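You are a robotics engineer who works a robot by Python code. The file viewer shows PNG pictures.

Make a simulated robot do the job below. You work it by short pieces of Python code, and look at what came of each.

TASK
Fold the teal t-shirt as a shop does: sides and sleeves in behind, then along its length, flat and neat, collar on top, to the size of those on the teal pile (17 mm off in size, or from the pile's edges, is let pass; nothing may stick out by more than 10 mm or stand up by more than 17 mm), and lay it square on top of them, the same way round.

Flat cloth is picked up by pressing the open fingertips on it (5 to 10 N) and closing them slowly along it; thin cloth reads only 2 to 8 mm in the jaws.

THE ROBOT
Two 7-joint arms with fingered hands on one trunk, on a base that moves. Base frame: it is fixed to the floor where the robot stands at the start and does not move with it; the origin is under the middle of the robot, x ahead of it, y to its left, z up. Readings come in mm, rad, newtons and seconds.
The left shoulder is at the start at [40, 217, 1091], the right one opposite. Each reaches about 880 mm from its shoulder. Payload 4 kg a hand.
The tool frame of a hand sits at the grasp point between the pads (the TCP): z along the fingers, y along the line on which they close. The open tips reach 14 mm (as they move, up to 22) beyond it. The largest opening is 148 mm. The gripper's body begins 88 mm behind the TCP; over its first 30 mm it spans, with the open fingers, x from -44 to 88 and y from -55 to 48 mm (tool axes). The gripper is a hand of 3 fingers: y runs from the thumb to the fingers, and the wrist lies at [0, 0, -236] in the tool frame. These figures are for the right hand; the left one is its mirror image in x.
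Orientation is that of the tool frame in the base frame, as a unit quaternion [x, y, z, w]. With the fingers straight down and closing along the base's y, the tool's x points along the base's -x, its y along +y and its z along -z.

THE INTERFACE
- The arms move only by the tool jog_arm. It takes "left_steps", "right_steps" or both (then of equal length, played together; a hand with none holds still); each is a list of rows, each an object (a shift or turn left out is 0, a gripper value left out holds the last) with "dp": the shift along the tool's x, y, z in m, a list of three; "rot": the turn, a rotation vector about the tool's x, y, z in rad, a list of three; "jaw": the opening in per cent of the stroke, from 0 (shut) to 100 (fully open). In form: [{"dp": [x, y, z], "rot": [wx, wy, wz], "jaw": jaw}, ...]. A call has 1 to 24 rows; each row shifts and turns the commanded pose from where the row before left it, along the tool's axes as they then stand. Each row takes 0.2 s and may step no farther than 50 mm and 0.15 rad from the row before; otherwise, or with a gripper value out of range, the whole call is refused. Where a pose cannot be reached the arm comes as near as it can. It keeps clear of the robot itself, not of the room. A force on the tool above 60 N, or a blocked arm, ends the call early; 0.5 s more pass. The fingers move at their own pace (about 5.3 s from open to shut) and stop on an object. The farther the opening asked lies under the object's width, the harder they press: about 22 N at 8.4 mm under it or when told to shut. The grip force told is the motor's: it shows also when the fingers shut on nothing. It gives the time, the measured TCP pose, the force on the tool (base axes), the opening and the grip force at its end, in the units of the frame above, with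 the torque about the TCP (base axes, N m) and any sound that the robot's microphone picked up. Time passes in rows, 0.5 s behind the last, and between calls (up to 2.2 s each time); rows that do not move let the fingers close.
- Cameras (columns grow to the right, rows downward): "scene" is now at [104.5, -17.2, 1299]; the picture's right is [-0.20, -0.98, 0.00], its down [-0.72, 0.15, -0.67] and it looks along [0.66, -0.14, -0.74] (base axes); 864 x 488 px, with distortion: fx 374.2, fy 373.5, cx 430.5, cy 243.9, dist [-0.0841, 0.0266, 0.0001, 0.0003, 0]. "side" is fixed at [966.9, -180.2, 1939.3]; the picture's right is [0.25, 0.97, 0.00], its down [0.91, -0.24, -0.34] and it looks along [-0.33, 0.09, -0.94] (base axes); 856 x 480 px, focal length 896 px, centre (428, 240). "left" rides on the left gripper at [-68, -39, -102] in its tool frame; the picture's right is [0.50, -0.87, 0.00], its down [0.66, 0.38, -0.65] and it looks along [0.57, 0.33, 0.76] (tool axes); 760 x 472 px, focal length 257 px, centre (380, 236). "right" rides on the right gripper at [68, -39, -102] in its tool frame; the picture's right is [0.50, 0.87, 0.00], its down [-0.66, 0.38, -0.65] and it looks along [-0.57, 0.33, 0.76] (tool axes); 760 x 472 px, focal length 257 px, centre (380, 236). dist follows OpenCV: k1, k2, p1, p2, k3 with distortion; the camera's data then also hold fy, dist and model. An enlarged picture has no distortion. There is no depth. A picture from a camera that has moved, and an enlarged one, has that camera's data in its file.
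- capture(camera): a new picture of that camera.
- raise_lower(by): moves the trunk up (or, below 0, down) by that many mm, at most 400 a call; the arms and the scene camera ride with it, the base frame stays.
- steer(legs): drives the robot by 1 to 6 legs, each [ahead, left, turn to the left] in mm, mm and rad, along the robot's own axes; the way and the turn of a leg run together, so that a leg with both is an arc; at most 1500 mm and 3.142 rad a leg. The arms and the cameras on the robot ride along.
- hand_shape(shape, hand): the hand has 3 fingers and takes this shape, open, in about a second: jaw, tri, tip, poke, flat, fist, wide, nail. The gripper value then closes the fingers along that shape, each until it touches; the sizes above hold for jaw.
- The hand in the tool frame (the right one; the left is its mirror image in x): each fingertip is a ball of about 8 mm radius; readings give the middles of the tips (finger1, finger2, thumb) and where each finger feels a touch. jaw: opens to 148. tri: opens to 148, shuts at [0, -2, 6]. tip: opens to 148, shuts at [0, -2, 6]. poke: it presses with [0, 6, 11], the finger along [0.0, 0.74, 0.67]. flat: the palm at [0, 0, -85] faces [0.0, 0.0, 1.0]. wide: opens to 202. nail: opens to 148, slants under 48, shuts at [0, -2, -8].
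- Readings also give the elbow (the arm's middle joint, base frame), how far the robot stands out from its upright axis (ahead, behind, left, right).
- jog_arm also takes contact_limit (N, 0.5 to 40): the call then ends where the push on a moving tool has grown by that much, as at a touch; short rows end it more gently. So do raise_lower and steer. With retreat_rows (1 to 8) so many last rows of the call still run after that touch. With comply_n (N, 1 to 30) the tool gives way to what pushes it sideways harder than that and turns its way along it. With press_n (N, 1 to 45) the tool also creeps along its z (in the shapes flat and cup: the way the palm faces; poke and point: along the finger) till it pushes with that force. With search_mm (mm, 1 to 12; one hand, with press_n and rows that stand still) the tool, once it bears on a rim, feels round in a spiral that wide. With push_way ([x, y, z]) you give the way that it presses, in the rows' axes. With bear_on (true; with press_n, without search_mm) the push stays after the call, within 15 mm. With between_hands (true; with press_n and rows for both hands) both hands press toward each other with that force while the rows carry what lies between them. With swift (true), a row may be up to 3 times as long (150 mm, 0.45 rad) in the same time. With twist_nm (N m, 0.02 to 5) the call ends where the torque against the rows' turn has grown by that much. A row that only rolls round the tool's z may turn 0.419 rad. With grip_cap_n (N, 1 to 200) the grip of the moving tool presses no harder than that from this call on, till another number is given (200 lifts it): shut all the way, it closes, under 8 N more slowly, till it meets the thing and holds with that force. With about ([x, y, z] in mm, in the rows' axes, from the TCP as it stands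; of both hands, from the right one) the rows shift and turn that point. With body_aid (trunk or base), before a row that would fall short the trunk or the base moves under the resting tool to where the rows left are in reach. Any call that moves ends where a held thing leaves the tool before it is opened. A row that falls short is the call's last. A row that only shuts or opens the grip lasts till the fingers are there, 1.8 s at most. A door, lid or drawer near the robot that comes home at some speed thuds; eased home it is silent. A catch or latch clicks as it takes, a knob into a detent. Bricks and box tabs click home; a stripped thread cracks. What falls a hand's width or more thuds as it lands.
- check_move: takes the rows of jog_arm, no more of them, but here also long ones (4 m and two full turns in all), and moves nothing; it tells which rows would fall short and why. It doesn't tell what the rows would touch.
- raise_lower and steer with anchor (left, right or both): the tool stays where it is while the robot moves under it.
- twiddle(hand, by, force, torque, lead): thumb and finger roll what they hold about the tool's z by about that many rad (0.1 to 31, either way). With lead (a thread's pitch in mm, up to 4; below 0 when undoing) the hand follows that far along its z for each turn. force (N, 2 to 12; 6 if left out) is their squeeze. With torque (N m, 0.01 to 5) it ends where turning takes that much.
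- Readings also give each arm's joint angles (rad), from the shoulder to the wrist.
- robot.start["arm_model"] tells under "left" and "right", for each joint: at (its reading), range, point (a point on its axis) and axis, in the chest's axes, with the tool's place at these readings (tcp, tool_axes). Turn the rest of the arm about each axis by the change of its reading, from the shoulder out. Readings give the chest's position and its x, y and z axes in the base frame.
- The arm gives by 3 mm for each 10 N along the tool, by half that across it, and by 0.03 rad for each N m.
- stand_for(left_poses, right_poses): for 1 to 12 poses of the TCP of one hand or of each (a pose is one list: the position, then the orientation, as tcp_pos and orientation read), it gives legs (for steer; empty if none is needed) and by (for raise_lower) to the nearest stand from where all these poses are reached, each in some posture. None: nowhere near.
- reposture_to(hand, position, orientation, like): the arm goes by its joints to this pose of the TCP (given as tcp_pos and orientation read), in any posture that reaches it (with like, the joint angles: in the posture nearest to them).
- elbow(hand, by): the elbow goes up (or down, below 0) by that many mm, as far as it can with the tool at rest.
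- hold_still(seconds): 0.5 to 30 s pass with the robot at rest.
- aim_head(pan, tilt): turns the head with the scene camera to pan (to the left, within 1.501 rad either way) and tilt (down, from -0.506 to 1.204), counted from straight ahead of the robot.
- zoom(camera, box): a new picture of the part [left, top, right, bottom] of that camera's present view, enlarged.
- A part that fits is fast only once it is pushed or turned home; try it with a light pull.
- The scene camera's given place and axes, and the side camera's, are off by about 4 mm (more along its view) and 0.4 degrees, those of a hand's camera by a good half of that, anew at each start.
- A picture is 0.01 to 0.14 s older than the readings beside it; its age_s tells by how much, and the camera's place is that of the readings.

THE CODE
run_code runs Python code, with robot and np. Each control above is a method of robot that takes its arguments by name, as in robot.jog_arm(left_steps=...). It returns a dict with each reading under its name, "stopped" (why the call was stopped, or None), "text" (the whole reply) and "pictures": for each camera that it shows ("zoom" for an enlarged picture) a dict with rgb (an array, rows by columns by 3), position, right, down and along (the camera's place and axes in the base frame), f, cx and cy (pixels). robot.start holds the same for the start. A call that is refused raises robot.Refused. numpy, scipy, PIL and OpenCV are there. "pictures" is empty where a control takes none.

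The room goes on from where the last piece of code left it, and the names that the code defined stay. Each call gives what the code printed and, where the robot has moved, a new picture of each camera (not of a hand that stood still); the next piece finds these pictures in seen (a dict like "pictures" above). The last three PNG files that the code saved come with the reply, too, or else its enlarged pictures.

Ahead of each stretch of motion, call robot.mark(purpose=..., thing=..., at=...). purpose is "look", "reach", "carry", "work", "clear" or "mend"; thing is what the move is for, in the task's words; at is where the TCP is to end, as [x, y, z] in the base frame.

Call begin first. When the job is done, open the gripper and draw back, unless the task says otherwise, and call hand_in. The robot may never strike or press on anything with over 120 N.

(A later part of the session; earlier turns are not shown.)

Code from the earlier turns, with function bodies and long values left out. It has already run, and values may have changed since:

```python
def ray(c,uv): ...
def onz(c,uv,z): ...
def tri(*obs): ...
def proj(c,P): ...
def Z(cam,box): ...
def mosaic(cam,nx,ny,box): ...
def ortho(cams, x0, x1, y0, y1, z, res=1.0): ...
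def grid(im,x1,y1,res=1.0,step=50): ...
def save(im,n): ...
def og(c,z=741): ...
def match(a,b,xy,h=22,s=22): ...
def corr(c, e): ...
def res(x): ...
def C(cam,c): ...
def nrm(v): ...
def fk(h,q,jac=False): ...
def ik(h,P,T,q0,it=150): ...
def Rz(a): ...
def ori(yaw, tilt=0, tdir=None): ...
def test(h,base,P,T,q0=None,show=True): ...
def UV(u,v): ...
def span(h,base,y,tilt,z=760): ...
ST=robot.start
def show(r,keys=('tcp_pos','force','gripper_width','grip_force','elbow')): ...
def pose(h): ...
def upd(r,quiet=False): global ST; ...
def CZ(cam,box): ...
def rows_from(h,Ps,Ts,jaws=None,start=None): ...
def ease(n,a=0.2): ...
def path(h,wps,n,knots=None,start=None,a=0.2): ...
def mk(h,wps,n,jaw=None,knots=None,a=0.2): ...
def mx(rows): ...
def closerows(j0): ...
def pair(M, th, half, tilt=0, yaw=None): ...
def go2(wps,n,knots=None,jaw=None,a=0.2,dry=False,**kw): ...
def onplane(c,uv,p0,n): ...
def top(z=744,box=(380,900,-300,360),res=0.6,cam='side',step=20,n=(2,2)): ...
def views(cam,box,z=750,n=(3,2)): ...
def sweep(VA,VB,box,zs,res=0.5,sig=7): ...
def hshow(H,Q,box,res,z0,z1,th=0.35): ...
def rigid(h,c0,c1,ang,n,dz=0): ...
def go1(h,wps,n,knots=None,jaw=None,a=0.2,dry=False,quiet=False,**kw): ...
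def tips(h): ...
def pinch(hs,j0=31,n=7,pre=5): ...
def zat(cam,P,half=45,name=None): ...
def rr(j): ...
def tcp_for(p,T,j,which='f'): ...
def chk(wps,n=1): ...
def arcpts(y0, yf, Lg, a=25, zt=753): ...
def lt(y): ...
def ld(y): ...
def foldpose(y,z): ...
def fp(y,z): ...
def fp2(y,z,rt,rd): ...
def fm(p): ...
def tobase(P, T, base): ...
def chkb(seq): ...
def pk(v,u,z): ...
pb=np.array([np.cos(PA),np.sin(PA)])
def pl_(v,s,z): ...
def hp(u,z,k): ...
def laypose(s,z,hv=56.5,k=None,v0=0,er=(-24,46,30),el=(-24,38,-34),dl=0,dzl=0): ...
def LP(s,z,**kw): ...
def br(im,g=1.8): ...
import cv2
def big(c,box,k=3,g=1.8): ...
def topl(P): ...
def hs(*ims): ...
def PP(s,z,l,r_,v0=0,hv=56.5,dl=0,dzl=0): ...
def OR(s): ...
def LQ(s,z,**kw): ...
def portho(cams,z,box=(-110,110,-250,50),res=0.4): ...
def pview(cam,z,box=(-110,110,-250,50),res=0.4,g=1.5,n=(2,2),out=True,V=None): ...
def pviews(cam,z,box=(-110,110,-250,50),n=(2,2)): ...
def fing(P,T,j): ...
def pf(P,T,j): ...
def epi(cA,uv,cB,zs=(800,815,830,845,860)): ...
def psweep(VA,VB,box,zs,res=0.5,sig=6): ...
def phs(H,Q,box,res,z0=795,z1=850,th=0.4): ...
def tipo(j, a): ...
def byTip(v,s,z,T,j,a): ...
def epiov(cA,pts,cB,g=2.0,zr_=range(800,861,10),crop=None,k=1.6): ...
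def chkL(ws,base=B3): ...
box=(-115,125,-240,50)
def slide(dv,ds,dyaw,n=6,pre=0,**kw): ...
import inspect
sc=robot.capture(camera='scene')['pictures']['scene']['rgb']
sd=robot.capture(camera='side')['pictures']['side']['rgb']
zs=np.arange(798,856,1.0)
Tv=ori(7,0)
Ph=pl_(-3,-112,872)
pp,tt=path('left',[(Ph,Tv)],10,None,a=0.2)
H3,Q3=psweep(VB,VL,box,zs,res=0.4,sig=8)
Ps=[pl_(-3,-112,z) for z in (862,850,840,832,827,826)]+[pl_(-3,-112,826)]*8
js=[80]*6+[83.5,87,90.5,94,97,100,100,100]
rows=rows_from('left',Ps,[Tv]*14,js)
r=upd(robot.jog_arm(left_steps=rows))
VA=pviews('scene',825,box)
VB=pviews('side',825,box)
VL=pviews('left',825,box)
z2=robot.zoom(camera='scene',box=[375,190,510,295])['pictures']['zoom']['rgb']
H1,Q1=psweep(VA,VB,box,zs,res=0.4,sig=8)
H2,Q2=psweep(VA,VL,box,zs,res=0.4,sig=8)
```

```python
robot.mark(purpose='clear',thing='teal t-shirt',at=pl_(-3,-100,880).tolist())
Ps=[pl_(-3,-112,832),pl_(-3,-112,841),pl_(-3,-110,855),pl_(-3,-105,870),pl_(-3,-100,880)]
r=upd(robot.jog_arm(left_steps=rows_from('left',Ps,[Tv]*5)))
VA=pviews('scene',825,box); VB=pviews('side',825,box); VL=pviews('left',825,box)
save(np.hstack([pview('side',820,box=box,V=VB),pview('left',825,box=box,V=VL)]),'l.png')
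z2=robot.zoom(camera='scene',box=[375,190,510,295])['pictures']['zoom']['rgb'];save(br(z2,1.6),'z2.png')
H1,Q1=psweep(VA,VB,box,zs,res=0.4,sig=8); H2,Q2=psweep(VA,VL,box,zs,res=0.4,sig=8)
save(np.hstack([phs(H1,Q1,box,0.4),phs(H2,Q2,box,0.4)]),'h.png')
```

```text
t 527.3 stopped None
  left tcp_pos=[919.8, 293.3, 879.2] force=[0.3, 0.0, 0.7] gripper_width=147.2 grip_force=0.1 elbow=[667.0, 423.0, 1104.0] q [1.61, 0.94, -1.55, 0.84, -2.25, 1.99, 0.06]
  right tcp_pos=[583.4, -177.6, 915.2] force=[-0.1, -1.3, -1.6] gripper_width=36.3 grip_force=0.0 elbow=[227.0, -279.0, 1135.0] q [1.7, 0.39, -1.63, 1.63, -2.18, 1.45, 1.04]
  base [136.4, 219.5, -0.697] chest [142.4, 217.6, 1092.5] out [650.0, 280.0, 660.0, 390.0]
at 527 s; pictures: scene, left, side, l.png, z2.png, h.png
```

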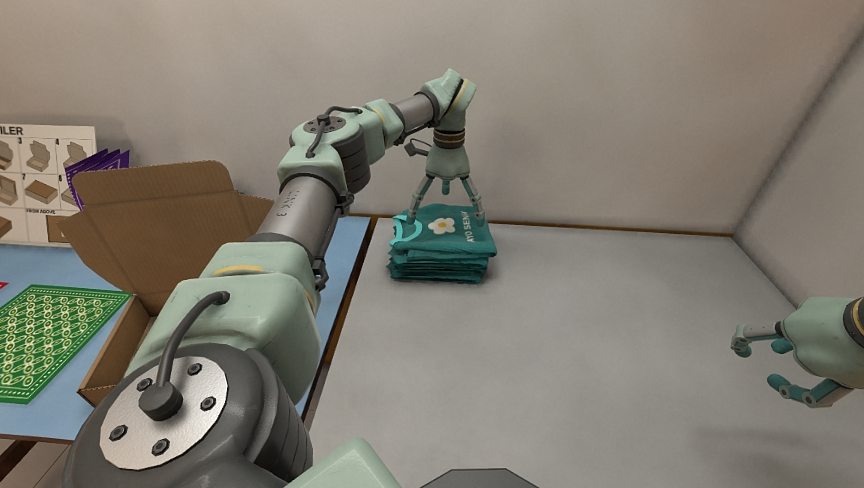

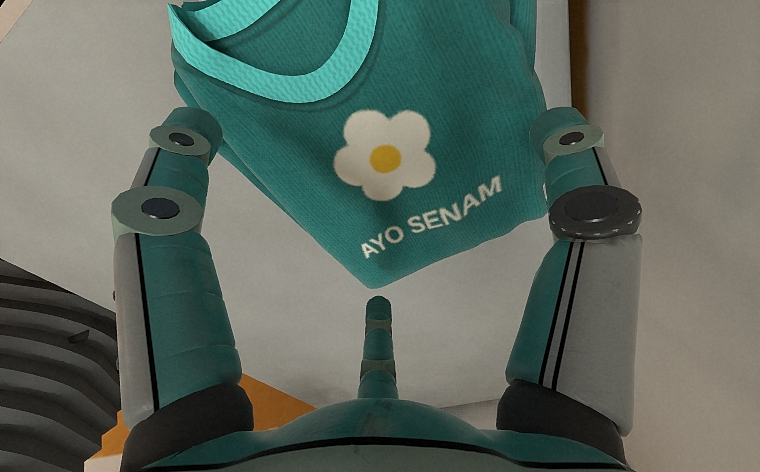

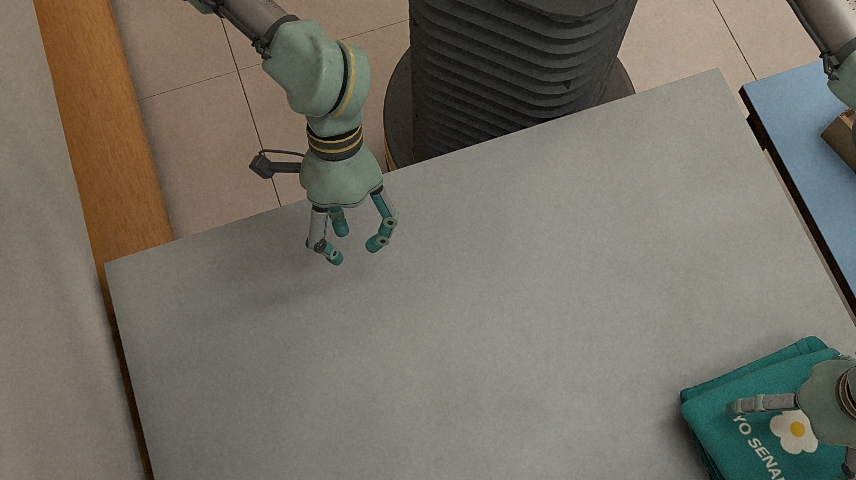

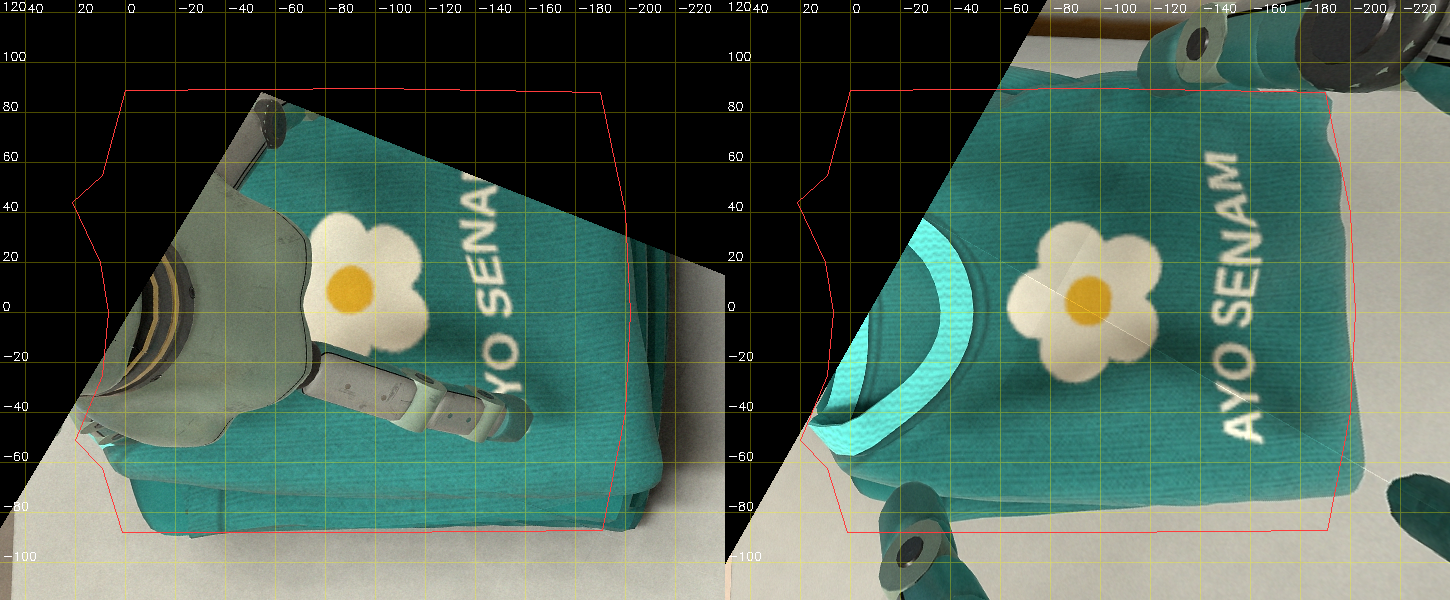

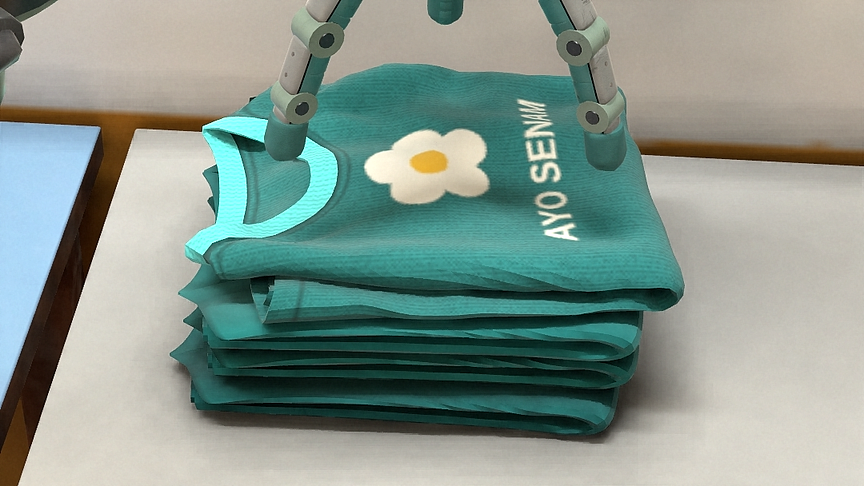

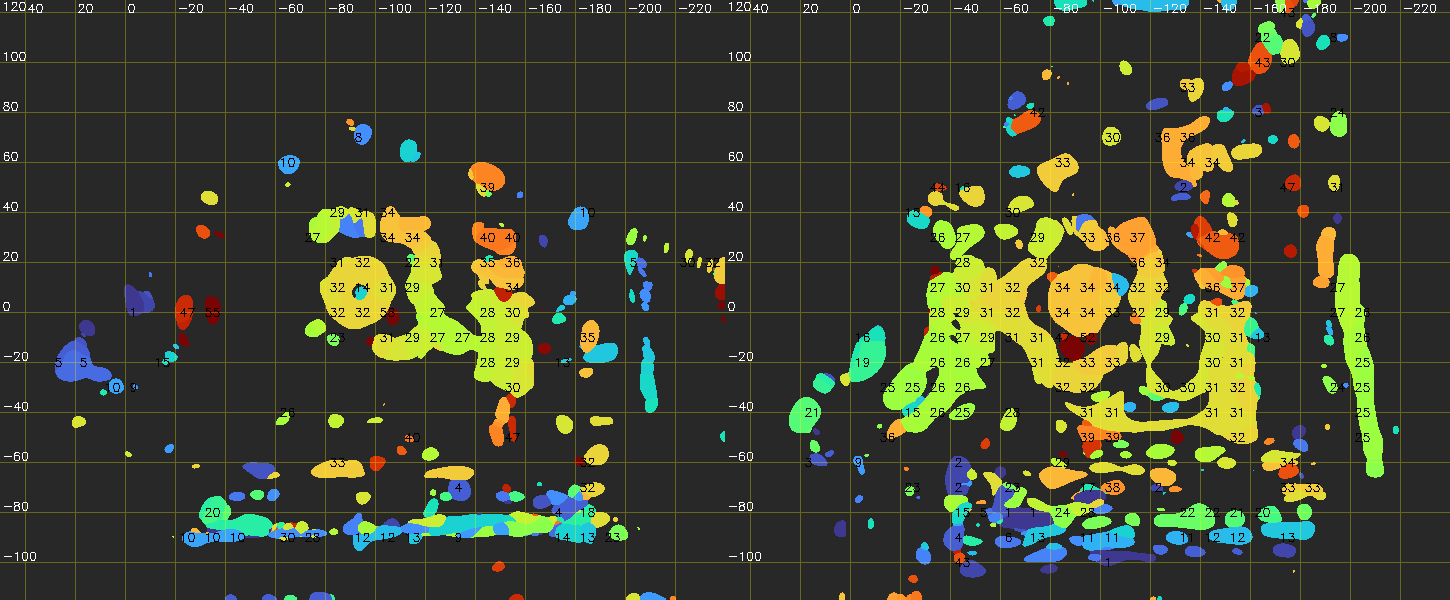

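```python
c0=robot.start['pictures']['scene']; print(c0['position'])
c1=robot.capture(camera='scene')['pictures']['scene']; print(c1['position'])
save(np.vstack([c0['rgb'],c1['rgb']]),'two.png')
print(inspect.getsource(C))
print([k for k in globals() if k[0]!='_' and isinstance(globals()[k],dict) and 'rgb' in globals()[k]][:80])
```

```text
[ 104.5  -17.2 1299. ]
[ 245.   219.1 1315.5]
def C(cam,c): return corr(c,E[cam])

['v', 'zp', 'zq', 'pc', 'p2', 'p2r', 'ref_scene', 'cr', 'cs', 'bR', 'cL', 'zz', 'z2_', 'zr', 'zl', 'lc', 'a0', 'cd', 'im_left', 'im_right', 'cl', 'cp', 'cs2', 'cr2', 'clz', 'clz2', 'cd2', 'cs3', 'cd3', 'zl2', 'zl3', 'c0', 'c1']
at 527 s; pictures: two.png
```

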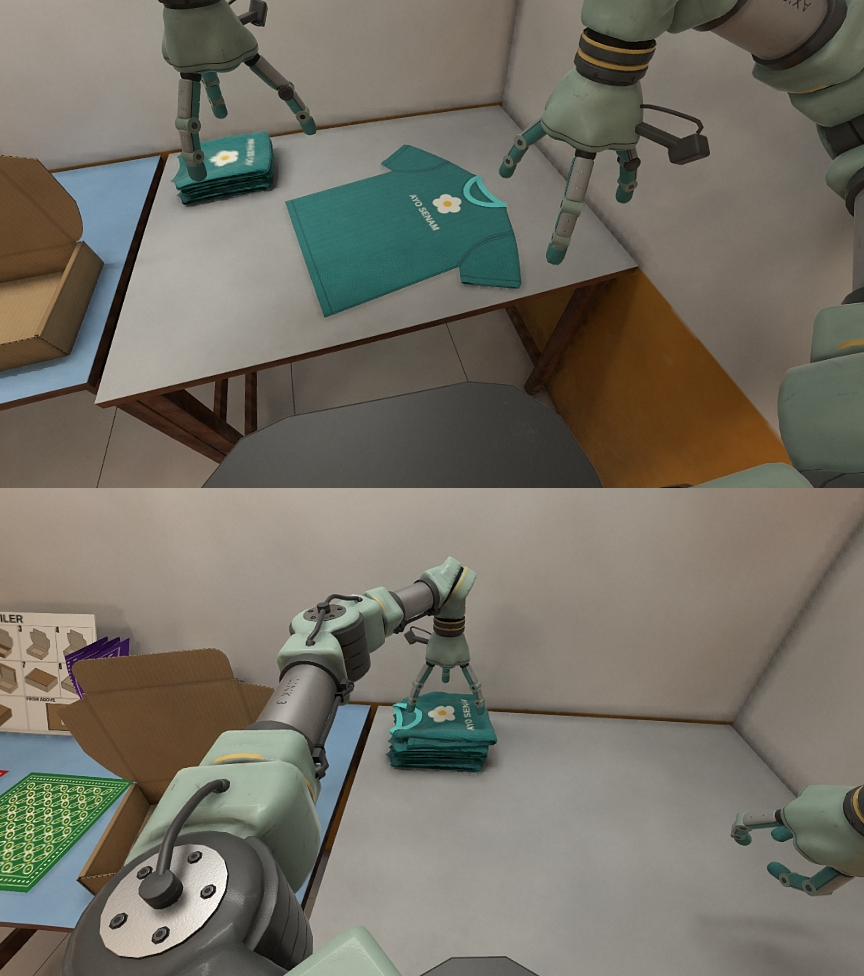

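```python
A0=C('scene',c0);A1=C('scene',c1)
print(tri((A0,(35,158)),(A1,(272,197))), tri((A0,(2,158)),(A1,(233,190))))
h1,h2=onz(A0,(287,201),744),onz(A0,(326,317),744);print(h1,h2,np.linalg.norm(h1-h2))
for p in ((103,263),(70,355)): print(onz(A0,p,741))
for uv in ((220,161),(228,168)):
    o,d=ray(A1,uv); print([ (o+d*t).round() for t in (650,700,750,800)])
```

```text
(array([1041.8,  786.4,  788.5]), [0.1, 0.1]) (array([1268.8, 1081.3,  664.7]), [14.4, 14.4])
[793.3 162.1 744. ] [470.4  82.6 744. ] 332.4779432624995
[683.9 525.9 741. ]
[479.5 506.8 741. ]
[array([ 702.,  616., 1072.]), array([ 737.,  647., 1053.]), array([ 772.,  677., 1034.]), array([ 807.,  707., 1015.])]
[array([ 703.,  607., 1060.]), array([ 738.,  637., 1040.]), array([ 773.,  667., 1020.]), array([ 808.,  696., 1001.])]
at 527 s; pictures: none, as the robot has not moved
```

```python
cR=robot.capture(camera='right')['pictures']['right']; save(br(cR['rgb'],1.2),'r.png'); print(cR['position'],cR['along'])
zb=CZ('scene',[40,130,330,420]); save(br(zb['rgb'],1.4),'zb.png')
for uv,z in (((275,275),790),((280,310),790),((80,395),790),((130,292),790),((80,405),741)): print(uv,onz(A1,uv,z))
for uv,z in (((82,242),790),((103,263),790),((52,322),790),((70,355),741),((103,265),741)): print(uv,onz(A0,uv,z))
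```

```text
[ 517.3 -245.7 1000.8] [ 0.5  0.6 -0.6]
(275, 275) [750.1 625.1 790. ]
(280, 310) [662.3 569.8 790. ]
(80, 395) [440.5 801.4 790. ]
(130, 292) [650.4 897.8 790. ]
(80, 405) [443.3 839.5 741. ]
(82, 242) [699.6 540.8 790. ]
(103, 263) [633.4 478.3 790. ]
(52, 322) [515.3 515.3 790. ]
(70, 355) [479.5 506.8 741. ]
(103, 265) [678.2 523.9 741. ]
at 527 s; pictures: r.png, zb.png
```

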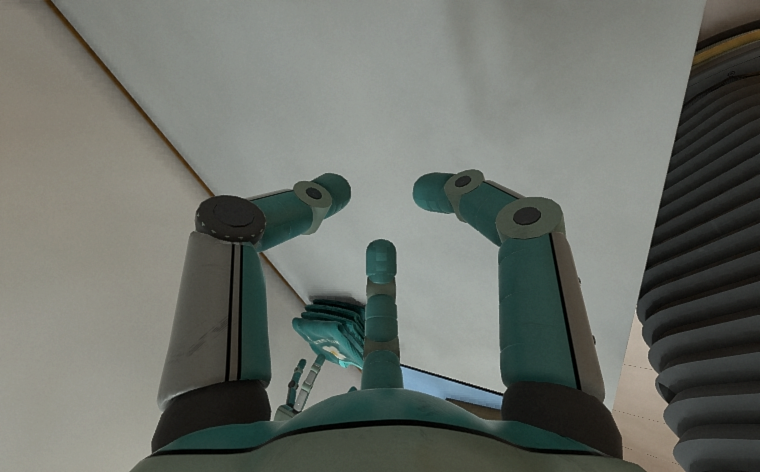

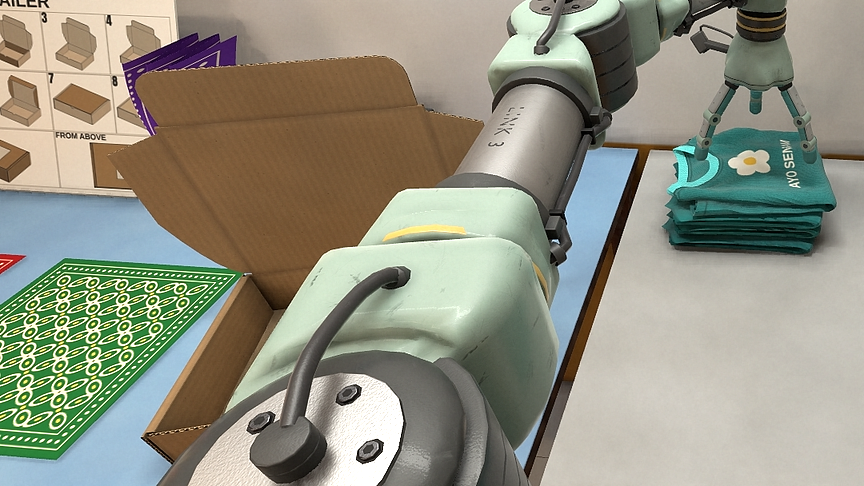

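```python
s0=robot.start['pictures']['side']['rgb']; s1=robot.capture(camera='side')['pictures']['side']['rgb']
up=lambda im:cv2.resize(br(im[20:260,680:856],1.4),None,fx=3,fy=3,interpolation=cv2.INTER_CUBIC)
save(np.hstack([up(s0),up(sd),up(s1)]),'s.png')
save(np.hstack([cv2.resize(br(c0['rgb'][130:420,0:200],1.4),None,fx=3,fy=3,interpolation=cv2.INTER_CUBIC),cv2.resize(br(sc[140:430,40:400],1.4),None,fx=3,fy=3,interpolation=cv2.INTER_CUBIC)]),'s2.png')
for uv in ((372,218),(335,330),(305,425)): print(onz(A1,uv,740))
for uv in ((163,156),(90,387)): print(onz(A0,uv,740))
```

```text
[1055.5  509.   740. ]
[672.7 472.8 740. ]
[484.8 454.1 740. ]
[1059.   506.7  740. ]
[415.6 453.  740. ]
at 527 s; pictures: s.png, s2.png
```

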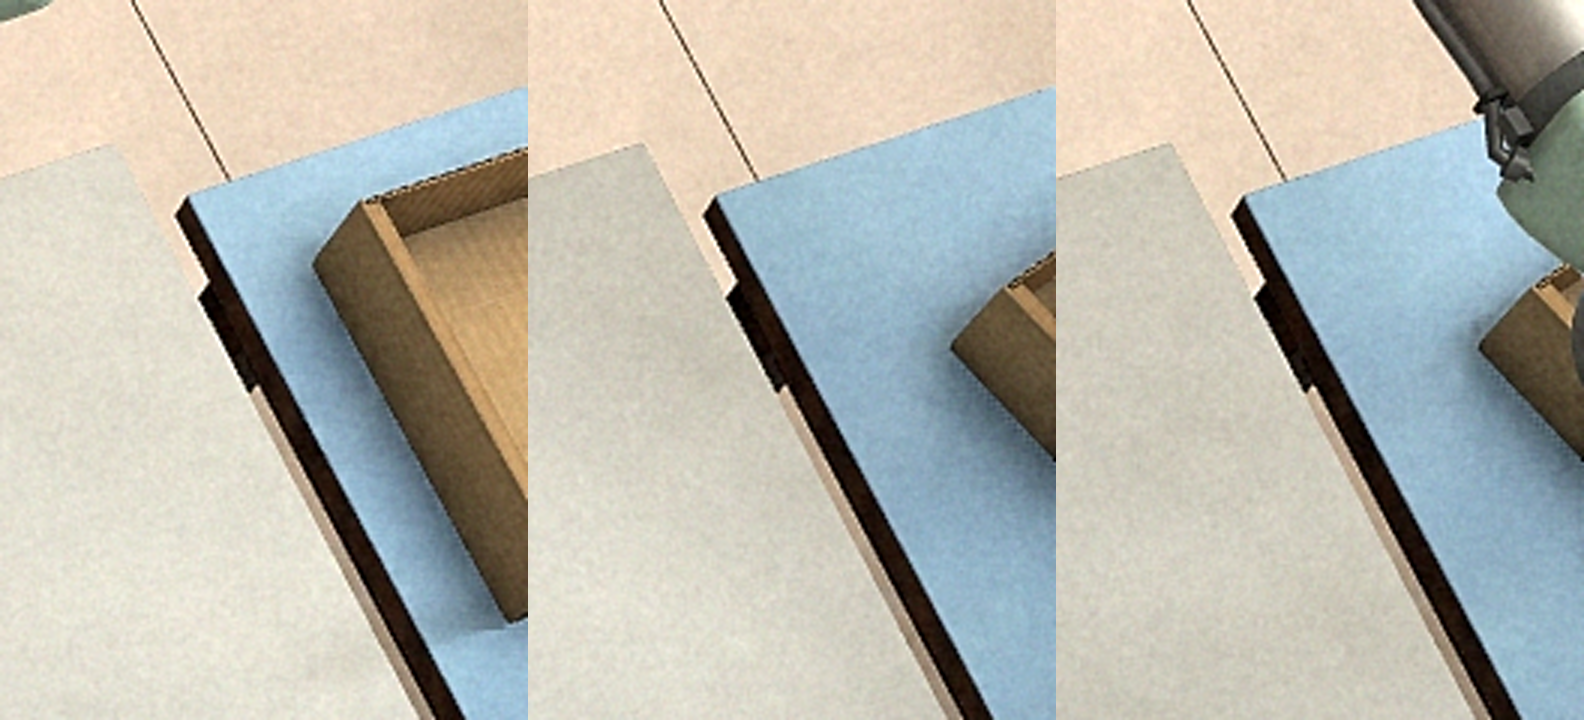

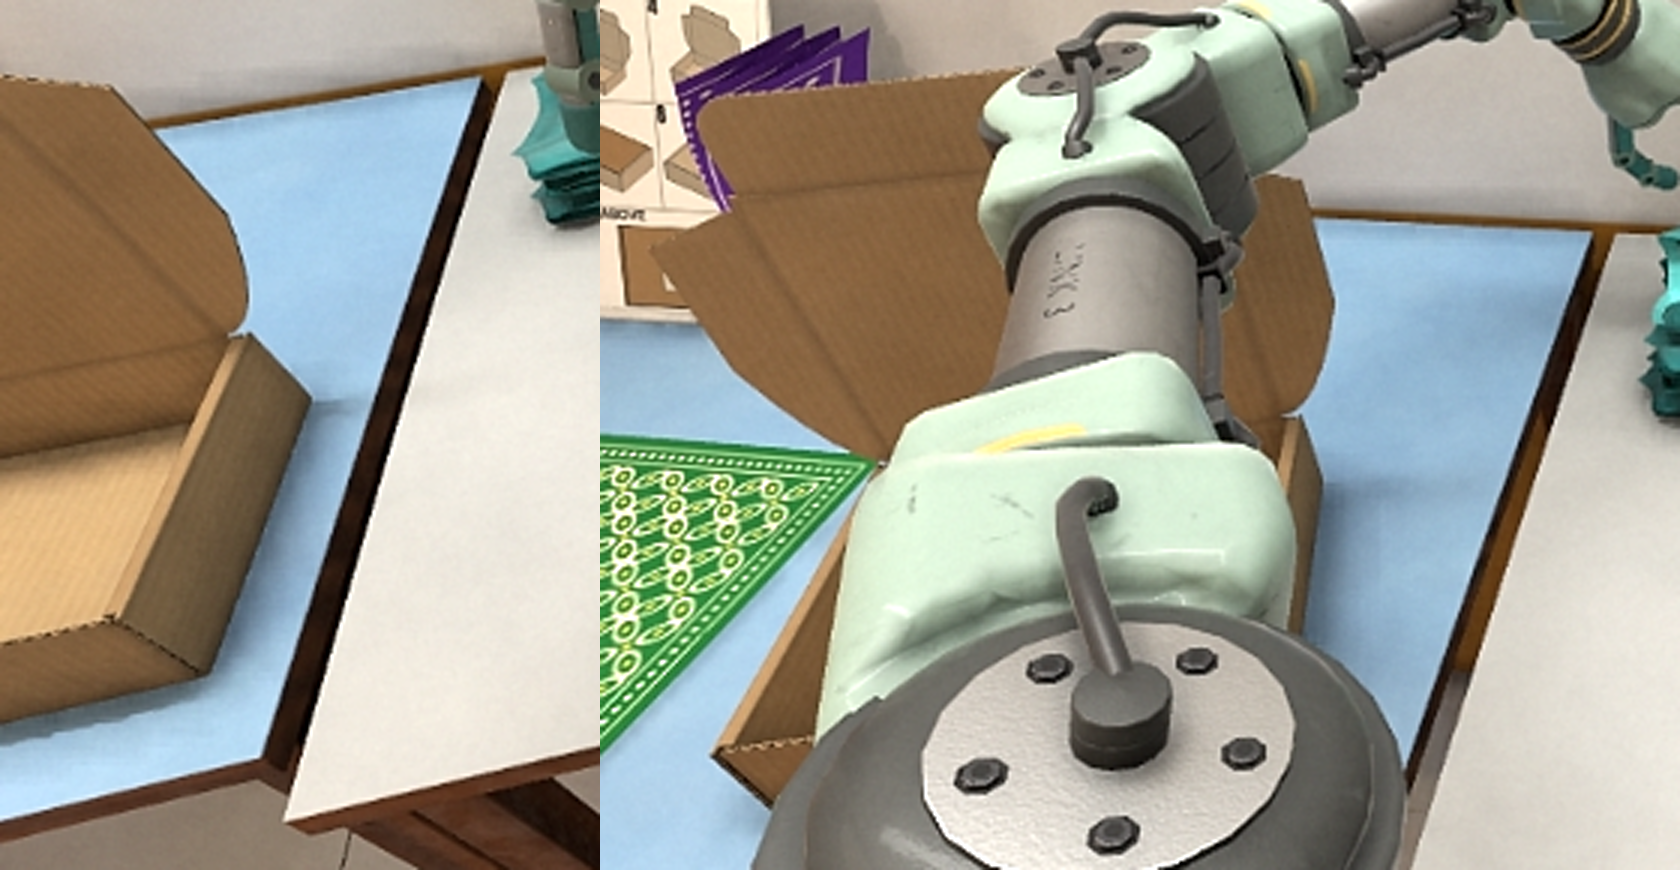

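```python
S0=C('side',robot.start['pictures']['side']); S1=C('side',robot.capture(camera='side')['pictures']['side'])
f=lambda x,y:(680+(x+0.5)/3-0.5,20+(y+0.5)/3-0.5)
n0=onz(S0,f(314,263),740.4); r0=onz(S0,f(511,622),740.4)
n1=onz(S1,f(423,347),740.4); e1=onz(S1,f(527,460),740.4)
print(n0,r0,np.linalg.norm(r0-n0),np.degrees(np.arctan2(*(r0-n0)[1::-1])))
print(n1,e1,np.degrees(np.arctan2(*(e1-n1)[1::-1])), n1-n0)
for z in (790,800,810,820): print(z,onz(S0,f(362,200),z),onz(S1,f(1006-528,284),z))
g=lambda x,y:(40+(x-600+0.5)/3-0.5,140+(y+0.5)/3-0.5)
for z in (800,805,810):
    print(z,'far right top',onz(A1,g(1298,417),z),'far left top',onz(A1,g(880,466),z),'near left top',onz(A1,g(712,753),z))
print('far right bottom',onz(A1,g(1322,482),740.4))
zb=CZ('side',[736,60,856,200]); save(br(zb['rgb'],1.4),'zb.png')
import glob,os; print(os.getcwd(), len(glob.glob('*.png')), sorted(glob.glob('*side*'))[-5:])
```

```text
[475.3 506.5 740.4] [679.4 523.7 740.4] 204.77418262858276 4.8203682989273995
[532.8 541.  740.4] [602.7 565.9 740.4] 19.6060976863682 [57.4 34.5  0. ]
790 [469.3 514.  790. ] [526.1 550.2 790. ]
800 [473.7 508.  800. ] [529.9 543.9 800. ]
810 [478. 502. 810.] [533.8 537.5 810. ]
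820 [482.3 495.9 820. ] [537.6 531.2 820. ]
800 far right top [729.6 617.7 800. ] far left top [636.7 872.3 800. ] near left top [442.1 801.4 800. ]
805 far right top [724.9 613.8 805. ] far left top [633. 866. 805.] near left top [440.2 795.8 805. ]
810 far right top [720.3 610.  810. ] far left top [629.2 859.7 810. ] near left top [438.3 790.2 810. ]
far right bottom [726.6 614.6 740.4]
/workdir/runs/start0 27 ['o_side.png']
at 527 s; pictures: zb.png
```

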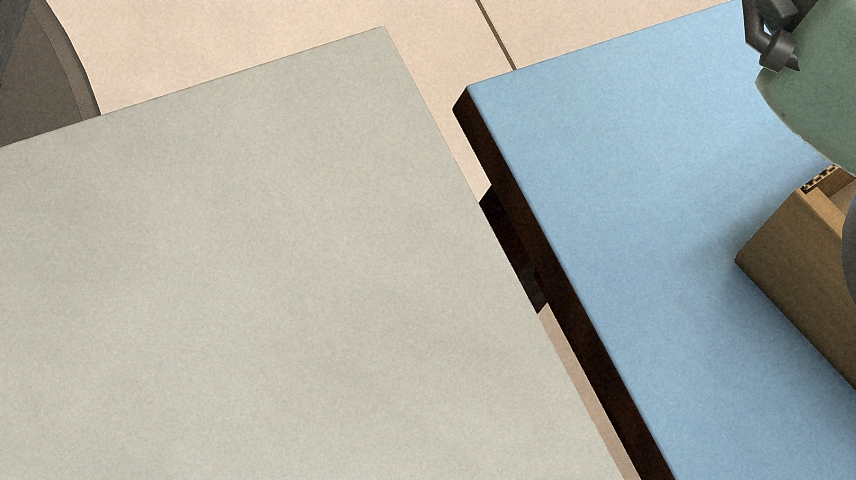

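```python
def onplane(c,uv,p0,n):
    o,d=ray(c,uv); return o+d*((np.array(p0)-o)@n)/(d@n)
hd=np.radians(20.2); ex=np.array([np.cos(hd),np.sin(hd),0]); ey=np.array([-np.sin(hd),np.cos(hd),0])
HR=np.array([726,615,803.]); HL=HR+270*ey
zb=CZ('scene',[40,130,330,420]); 
for nm,uv,H in (('L crease',(160,127),HL),('R crease',(419,104),HR),('L tuck',(137,78),HL),('R tuck',(402,62),HR)):
    p=onplane(zb,uv,H+(8*ey if nm[0]=='R' else -8*ey),ey); d=p-H; print(nm,p.round(),'len',np.hypot(d@ex,d[2]).round(),'lean',np.degrees(np.arctan2(d@ex,d[2])).round(1))
# start lid lean from its right crease
hd0=np.radians(4.8); ex0=np.array([np.cos(hd0),np.sin(hd0),0]); ey0=np.array([-np.sin(hd0),np.cos(hd0),0]); HR0=np.array([679.4,523.7,803])
for uv in ((78,241),(40,200),(3,165)):
    p=onplane(A0,uv,HR0+8*ey0,ey0); d=p-HR0; print(p.round(),np.hypot(d@ex0,d[2]).round(),np.degrees(np.arctan2(d@ex0,d[2])).round(1))
print([ (k,np.round(globals()[k]['position'])) for k in ['v','zp','zq','pc','p2','p2r','ref_scene','cr','cs','cd','cp','cs2','cd2','cs3','cd3','a0','lc']])
```

```text
L crease [652. 867. 999.] len 197.0 lean 5.1
R crease [ 718.  620. 1012.] len 209.0 lean -1.7
L tuck [ 663.  871. 1047.] len 246.0 lean 6.9
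R tuck [ 714.  619. 1061.] len 258.0 lean -2.1
[685. 532. 806.] 7.0 66.2
[691. 533. 903.] 101.0 7.3
[691. 533. 975.] 172.0 3.9
[('v', array([ 967., -180., 1939.])), ('zp', array([ 104.,  -17., 1299.])), ('zq', array([ 967., -180., 1939.])), ('pc', array([ 321., -273., 1121.])), ('p2', array([ 266.,   61., 1300.])), ('p2r', array([ 497., -178., 1121.])), ('ref_scene', array([ 266.,   61., 1300.])), ('cr', array([788., 255., 921.])), ('cs', array([ 253.,  185., 1299.])), ('cd', array([ 968., -180., 1941.])), ('cp', array([ 252.,  184., 1299.])), ('cs2', array([ 248.,  221., 1317.])), ('cd2', array([ 968., -180., 1941.])), ('cs3', array([ 248.,  221., 1317.])), ('cd3', array([ 968., -180., 1941.])), ('a0', array([806., -89., 873.])), ('lc', array([815., 284., 904.]))]
at 527 s; pictures: 1699_zoom.png
```

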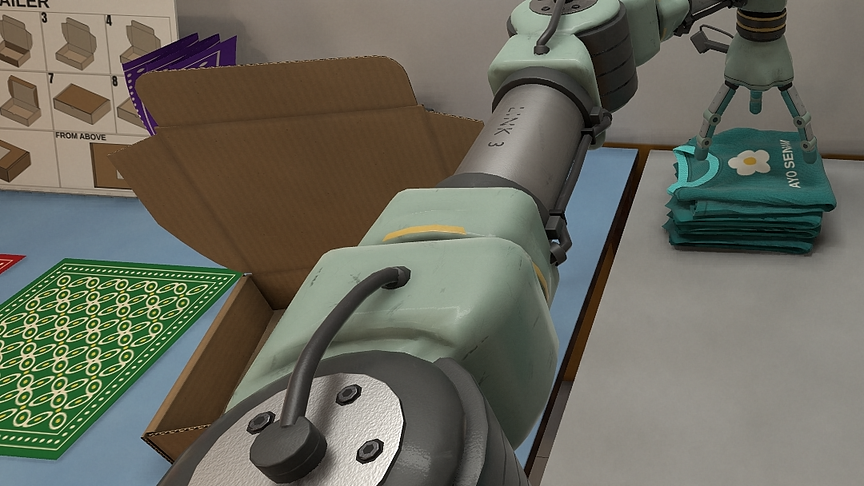

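```python
AM=robot.start['arm_model']['left']; print(AM if len(str(AM))<2500 else str(AM)[:2500])
print([k for k in ST if 'chest' in k or 'joint' in k or 'elbow' in k])
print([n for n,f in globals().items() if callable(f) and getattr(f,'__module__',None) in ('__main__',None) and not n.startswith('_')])
```

```text
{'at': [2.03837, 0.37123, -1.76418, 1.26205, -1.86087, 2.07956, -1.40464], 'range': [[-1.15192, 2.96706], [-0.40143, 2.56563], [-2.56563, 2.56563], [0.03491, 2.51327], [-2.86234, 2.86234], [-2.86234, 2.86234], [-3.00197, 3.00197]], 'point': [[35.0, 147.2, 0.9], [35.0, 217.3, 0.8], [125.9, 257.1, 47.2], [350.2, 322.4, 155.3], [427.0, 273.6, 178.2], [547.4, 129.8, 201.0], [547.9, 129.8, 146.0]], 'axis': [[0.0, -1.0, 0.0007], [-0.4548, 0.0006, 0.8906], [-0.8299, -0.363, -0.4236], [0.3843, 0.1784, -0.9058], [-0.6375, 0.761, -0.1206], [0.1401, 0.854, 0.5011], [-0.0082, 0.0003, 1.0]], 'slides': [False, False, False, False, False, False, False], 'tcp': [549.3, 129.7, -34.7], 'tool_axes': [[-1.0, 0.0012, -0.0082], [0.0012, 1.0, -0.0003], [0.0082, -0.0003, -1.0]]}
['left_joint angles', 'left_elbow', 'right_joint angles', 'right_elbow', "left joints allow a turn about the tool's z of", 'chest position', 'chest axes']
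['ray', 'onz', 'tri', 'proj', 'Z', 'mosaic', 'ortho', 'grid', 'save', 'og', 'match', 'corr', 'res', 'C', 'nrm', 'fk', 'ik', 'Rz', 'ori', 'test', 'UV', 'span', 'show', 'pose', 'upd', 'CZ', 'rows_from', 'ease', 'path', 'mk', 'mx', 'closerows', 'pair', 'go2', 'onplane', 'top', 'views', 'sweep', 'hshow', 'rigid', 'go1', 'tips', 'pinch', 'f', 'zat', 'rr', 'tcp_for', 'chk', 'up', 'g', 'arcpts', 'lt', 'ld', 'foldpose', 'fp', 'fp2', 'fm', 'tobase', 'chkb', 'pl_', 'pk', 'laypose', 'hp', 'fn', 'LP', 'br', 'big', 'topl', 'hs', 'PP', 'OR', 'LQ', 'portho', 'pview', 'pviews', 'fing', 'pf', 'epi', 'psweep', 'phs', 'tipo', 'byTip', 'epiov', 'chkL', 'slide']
at 527 s; pictures: none, as the robot has not moved
```

```python
AM=robot.start['arm_model']
def chest(): return np.array(ST['chest position']),np.array(ST['chest axes']).T
def armpts(q,h='left'):
    c,R=chest();P,T,pt=fk(h,q);return c+R@P,R@T,[c+R@p for p in pt]
def solve(P,T,q0,h='left'):
    c,R=chest();return ik(h,R.T@(P-c),R.T@T,q0)
def lidpts(HR,hd):
    ex=np.array([np.cos(hd),np.sin(hd),0]); ey=np.array([-np.sin(hd),np.cos(hd),0])
    L=[HR+ey*y+ex*5+[0,0,z] for y in range(5,270,20) for z in range(0,256,15)]
    L+=[HR+ey*y+ex*5+[0,0,z] for y in range(-60,5,10) for z in range(60,200,15)]
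    return np.array(L)
LID=lidpts(HR,hd)
def segd(a,b,X):
    t=np.clip((X-a)@(b-a)/((b-a)@(b-a)),0,1);return np.linalg.norm(X-(a+t[:,None]*(b-a)),axis=1).min()
def clear(q,L=None):
    L=LID if L is None else L
    P,T,pt=armpts(q);return min(segd(pt[1],pt[3],L),segd(pt[3],pt[5],L),segd(pt[5],P-T[:,2]*90,L))
def manifold(P,T,q0,n=14,st=0.15):
    q,e,_=solve(P,T,q0);out=[(0,q,e)]
    for sg in (1,-1):
        qq=q.copy();prev=None
        for k in range(n):
            J=fk('left',qq,True)[2];nv=np.linalg.svd(J)[2][-1]
            nv=nv*np.sign(nv@prev) if prev is not None else nv*np.sign(nv[2])*sg
            prev=nv;qq,e,_=solve(P,T,qq+st*nv);out.append((sg*(k+1),qq.copy(),e))
    return sorted(out,key=lambda x:x[0])
qn=np.array(ST['left_joint angles']); P,T,pt=armpts(qn); print(P,pt[3],pt[5],clear(qn))
for nm,(P,T) in (('prev',(np.array([993.6,373.5,890.9]),ori(-8,42,-42))),('prev low',byTip(75,0,813,ori(-8,42,-42),72,150)),('new',byTip(45,-5,812,ori(-5,45,-65),50,150)),('new end',byTip(15,-5,812,ori(-5,45,-65),50,150))):
    print(nm)
    for k,q,e in manifold(P,T,qn,n=12,st=0.2)[::3]:
        _,_,pt=armpts(q);print('  ',k,np.round(q,2).tolist(),round(e,1),'elbow',pt[3].round(),'wrist',pt[5].round(),'lid',round(clear(q)))
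```

```text
[917.2 295.9 882.3] [ 669.1  424.4 1102.8] [ 916.5  295.6 1118. ] 190.3585624981683
prev
   -12 [2.13, 1.29, -2.51, 1.11, -1.05, 0.72, -0.17] 0.1 elbow [ 616.  556. 1134.] wrist [ 876.  479. 1066.] lid 108
   -9 [2.12, 1.29, -2.5, 1.11, -1.05, 0.72, -0.17] 0.0 elbow [ 616.  556. 1134.] wrist [ 876.  479. 1066.] lid 108
   -6 [1.85, 1.35, -2.07, 1.11, -1.32, 0.84, -0.1] 0.0 elbow [ 614.  564. 1108.] wrist [ 876.  479. 1066.] lid 97
   -3 [1.53, 1.37, -1.61, 1.11, -1.51, 0.94, -0.08] 0.0 elbow [ 612.  567. 1086.] wrist [ 876.  479. 1066.] lid 87
   0 [1.2, 1.35, -1.15, 1.11, -1.69, 1.04, -0.08] 0.0 elbow [ 611.  567. 1065.] wrist [ 876.  479. 1066.] lid 78
   3 [0.91, 1.3, -0.7, 1.1, -1.89, 1.18, -0.12] 0.0 elbow [ 611.  562. 1039.] wrist [ 876.  479. 1066.] lid 67
   6 [0.72, 1.19, -0.28, 1.11, -2.18, 1.38, -0.2] 0.0 elbow [ 612.  546. 1003.] wrist [ 876.  479. 1066.] lid 59
   9 [0.69, 1.03, 0.07, 1.1, -2.53, 1.63, -0.37] 0.0 elbow [617. 514. 968.] wrist [ 876.  479. 1066.] lid 66
   12 [0.72, 0.91, 0.28, 1.1, -2.81, 1.8, -0.54] 0.0 elbow [623. 482. 949.] wrist [ 876.  479. 1066.] lid 80
prev low
   -12 [2.0, 1.25, -2.51, 1.1, -0.89, 0.6, -0.2] 0.0 elbow [ 627.  541. 1126.] wrist [ 877.  463. 1030.] lid 98
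   -9 [1.97, 1.26, -2.45, 1.1, -0.95, 0.61, -0.18] 0.0 elbow [ 626.  543. 1122.] wrist [ 877.  463. 1030.] lid 96
   -6 [1.72, 1.31, -2.03, 1.1, -1.25, 0.72, -0.08] 0.0 elbow [ 621.  553. 1097.] wrist [ 877.  463. 1030.] lid 84
   -3 [1.42, 1.33, -1.58, 1.1, -1.47, 0.83, -0.04] 0.0 elbow [ 618.  557. 1074.] wrist [ 877.  463. 1030.] lid 74
   0 [1.1, 1.32, -1.13, 1.1, -1.67, 0.94, -0.04] 0.2 elbow [ 615.  558. 1050.] wrist [ 877.  463. 1030.] lid 65
   3 [0.83, 1.25, -0.68, 1.1, -1.89, 1.1, -0.08] 0.0 elbow [ 613.  553. 1021.] wrist [ 877.  463. 1030.] lid 58
   6 [0.67, 1.13, -0.26, 1.1, -2.19, 1.31, -0.18] 0.0 elbow [612. 536. 983.] wrist [ 877.  463. 1030.] lid 61
   9 [0.64, 0.97, 0.08, 1.1, -2.53, 1.55, -0.35] 0.0 elbow [613. 503. 947.] wrist [ 877.  463. 1030.] lid 77
   12 [0.68, 0.85, 0.3, 1.1, -2.81, 1.72, -0.52] 0.0 elbow [617. 470. 928.] wrist [ 877.  463. 1030.] lid 94
new
   -12 [1.85, 1.22, -2.51, 0.82, -0.42, 1.04, -0.71] 0.1 elbow [ 634.  529. 1109.] wrist [ 897.  520. 1015.] lid 74
   -9 [1.81, 1.24, -2.4, 0.82, -0.51, 1.05, -0.67] 0.0 elbow [ 632.  533. 1103.] wrist [ 897.  520. 1015.] lid 71
   -6 [1.58, 1.28, -1.95, 0.82, -0.82, 1.1, -0.55] 0.0 elbow [ 627.  543. 1082.] wrist [ 897.  520. 1015.] lid 59
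   -3 [1.31, 1.3, -1.5, 0.82, -1.09, 1.17, -0.48] 0.0 elbow [ 623.  547. 1062.] wrist [ 897.  520. 1015.] lid 49
   0 [1.05, 1.27, -1.04, 0.82, -1.35, 1.26, -0.44] 0.0 elbow [ 620.  547. 1040.] wrist [ 897.  520. 1015.] lid 40
   3 [0.85, 1.21, -0.6, 0.82, -1.66, 1.4, -0.43] 0.0 elbow [ 618.  541. 1015.] wrist [ 897.  520. 1015.] lid 34
   6 [0.74, 1.11, -0.19, 0.82, -2.03, 1.58, -0.48] 0.0 elbow [619. 525. 987.] wrist [ 897.  520. 1015.] lid 38
   9 [0.73, 0.98, 0.15, 0.82, -2.44, 1.79, -0.59] 0.0 elbow [623. 499. 964.] wrist [ 897.  520. 1015.] lid 52
   12 [0.78, 0.88, 0.41, 0.82, -2.81, 1.97, -0.75] 0.2 elbow [629. 470. 953.] wrist [ 897.  520. 1015.] lid 66
new end
   -12 [2.01, 1.34, -2.51, 1.08, -0.62, 0.9, -0.51] 0.1 elbow [ 611.  568. 1112.] wrist [ 867.  516. 1015.] lid 62
   -9 [1.97, 1.35, -2.45, 1.07, -0.66, 0.91, -0.5] 0.0 elbow [ 610.  570. 1109.] wrist [ 867.  516. 1015.] lid 60
   -6 [1.67, 1.4, -2.01, 1.07, -0.9, 0.97, -0.4] 0.0 elbow [ 605.  578. 1088.] wrist [ 867.  516. 1015.] lid 51
   -3 [1.33, 1.41, -1.55, 1.07, -1.07, 1.03, -0.34] 0.0 elbow [ 601.  581. 1071.] wrist [ 867.  516. 1015.] lid 44
   0 [0.99, 1.39, -1.1, 1.07, -1.24, 1.1, -0.3] 0.1 elbow [ 598.  582. 1054.] wrist [ 867.  516. 1015.] lid 37
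   3 [0.69, 1.34, -0.64, 1.07, -1.45, 1.2, -0.27] 0.0 elbow [ 596.  581. 1030.] wrist [ 867.  516. 1015.] lid 29
   6 [0.51, 1.23, -0.22, 1.07, -1.77, 1.39, -0.28] 0.0 elbow [594. 570. 995.] wrist [ 867.  516. 1015.] lid 23
   9 [0.48, 1.08, 0.11, 1.07, -2.15, 1.64, -0.36] 0.0 elbow [595. 544. 956.] wrist [ 867.  516. 1015.] lid 33
   12 [0.55, 0.93, 0.37, 1.07, -2.56, 1.91, -0.53] 0.0 elbow [602. 507. 928.] wrist [ 867.  516. 1015.] lid 49
at 527 s; pictures: none, as the robot has not moved
```

```python
bx=(-110,-40,-220,30)
VBn=pviews('side',812,bx,n=(2,2))
im=grid(br(portho(VBn,812,bx,0.17),1.7),bx[1],bx[3],0.17,10); save(im,'n.png')
J=47
def two(v1,v2,s,z,tilt=42,j=47):
    # front tip (collar side) at v1, rear tip at v2
    sp=np.sqrt(3)*rr(j); yw=np.degrees(np.arctan2(pb[1],pb[0]))-np.degrees(np.arcsin((v1-v2)/sp))
    T=ori(yw,tilt,yw); return tcp_for(pl_((v1+v2)/2,s,z),T,j),T
for w in (two(-82,-84,-73,814),two(-53,-64,-73,814)):
    print([topl(w[0]+w[1]@tipo(J,a)).tolist() for a in (150,30,270)])
    q,e,_=solve(*w,qn); print(np.round(q,2),e,armpts(q)[2][3].round(),clear(q))
```

```text
[[-82.0, -36.0, 814.0], [-84.0, -110.0, 814.0], [-35.4, -74.3, 856.9]]
[ 2.1  1.2 -2.5  2.  -2.8  1.4  1.5] 1.6457696433984852 [ 628.  534. 1140.] 156.6485827754605
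[[-53.0, -36.4, 814.0], [-64.0, -109.6, 814.0], [-11.4, -80.1, 856.9]]
[ 1.8  1.3 -2.1  1.9 -2.8  1.3  1.2] 0.29622704446753817 [ 615.  563. 1097.] 134.0777593063783
at 527 s; pictures: n.png
```

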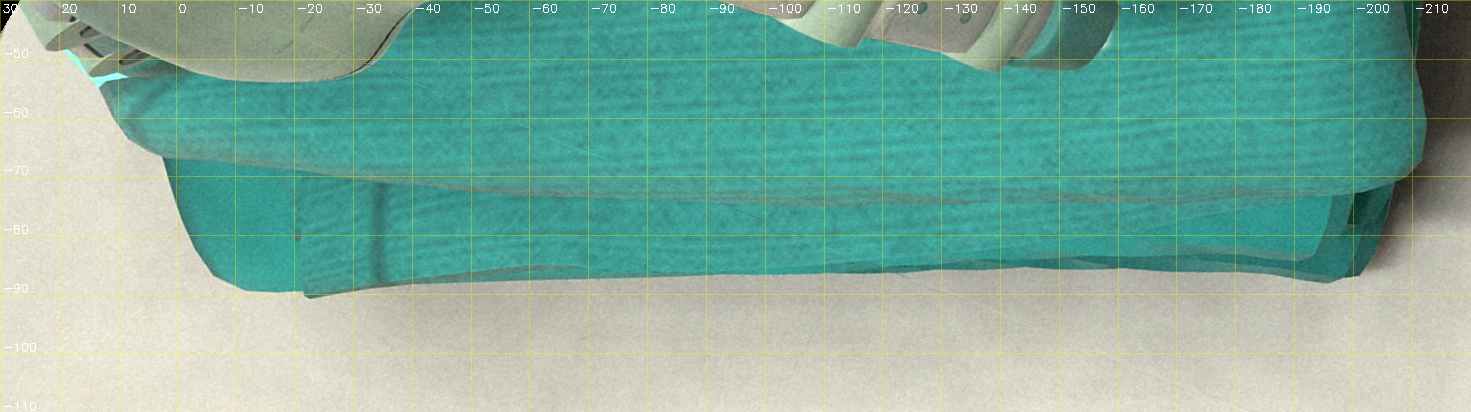

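```python
def two(v1,v2,s,z,tilt=42,j=47,roll=0):
    sp=np.sqrt(3)*rr(j); yw=np.degrees(np.arctan2(pb[1],pb[0]))-np.degrees(np.arcsin((v1-v2)/sp))
    T=ori(yw,tilt,yw); P=tcp_for(pl_((v1+v2)/2,s,z),T,j)
    return P,ori(yw+roll,tilt,yw)
for tilt in (30,36,42):
  for roll in (0,120,-120):
    ws=[two(-82,-84,-73,814,tilt,47,roll),two(-53,-64,-73,814,tilt,47,roll)]
    q=qn.copy(); P0,T0=pose('left')
    pp,tt=path('left',ws,30,None,a=0.2); worst=0;cm=999
    for p,t in zip(pp,tt):
        q,e,_=solve(p,t,q); worst=max(worst,e); cm=min(cm,clear(q))
    rows=rows_from('left',[w[0] for w in ws],[w[1] for w in ws])
    print(tilt,roll,np.round(q,2).tolist(),round(worst,1),round(cm),robot.check_move(left_steps=rows)['text'][:150].replace('\n',' | '))
```

```text
30 0 [1.34, 1.32, -1.47, 1.78, -2.58, 1.49, 0.8] 0.3 129 every row is in reach | left fingertips at the last pose, as now bent (base frame): [[847.0, 385.0, 805.0], [842.0, 243.0, 805.0], [951.0, 311.0, 866.0]
30 120 [1.08, 1.31, -1.15, 1.78, -2.65, 1.58, 2.81] 0.1 125 every row is in reach | left fingertips at the last pose, as now bent (base frame): [[842.0, 243.0, 805.0], [951.0, 311.0, 866.0], [847.0, 385.0, 805.0]
30 -120 [1.65, 1.32, -1.86, 1.78, -2.5, 1.38, -1.2] 0.2 132 every row is in reach | left fingertips at the last pose, as now bent (base frame): [[951.0, 311.0, 866.0], [847.0, 385.0, 805.0], [842.0, 243.0, 805.0]
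36 0 [1.32, 1.35, -1.5, 1.87, -2.71, 1.45, 0.93] 0.3 129 every row is in reach | left fingertips at the last pose, as now bent (base frame): [[848.0, 385.0, 803.0], [844.0, 243.0, 803.0], [945.0, 311.0, 875.0]
36 120 [0.99, 1.33, -1.1, 1.87, -2.78, 1.55, 2.91] 10.2 125 every row is in reach | left fingertips at the last pose, as now bent (base frame): [[844.0, 243.0, 803.0], [945.0, 311.0, 875.0], [848.0, 385.0, 803.0]
36 -120 [1.66, 1.34, -1.92, 1.87, -2.65, 1.36, -1.06] 0.3 132 every row is in reach | left fingertips at the last pose, as now bent (base frame): [[945.0, 311.0, 875.0], [848.0, 385.0, 803.0], [844.0, 243.0, 803.0]
42 0 [2.09, 1.27, -2.51, 1.94, -2.77, 1.22, 1.36] 1.7 129 every row is in reach | left fingertips at the last pose, as now bent (base frame): [[849.0, 385.0, 801.0], [845.0, 243.0, 801.0], [938.0, 311.0, 884.0]
42 120 [0.93, 1.35, -1.06, 1.9, -2.81, 1.49, 2.95] 27.7 125 left hand would fall short: row 1, 2 (row 1: joint 5, 7 at its end (1 is at the shoulder); short by 8.0 mm and 0.157 rad; another posture of the arm r
42 -120 [2.09, 1.27, -2.51, 1.94, -2.77, 1.22, -0.74] 1.6 139 every row is in reach | left fingertips at the last pose, as now bent (base frame): [[938.0, 311.0, 884.0], [849.0, 385.0, 801.0], [845.0, 243.0, 801.0]
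at 527 s; pictures: scene, side
```

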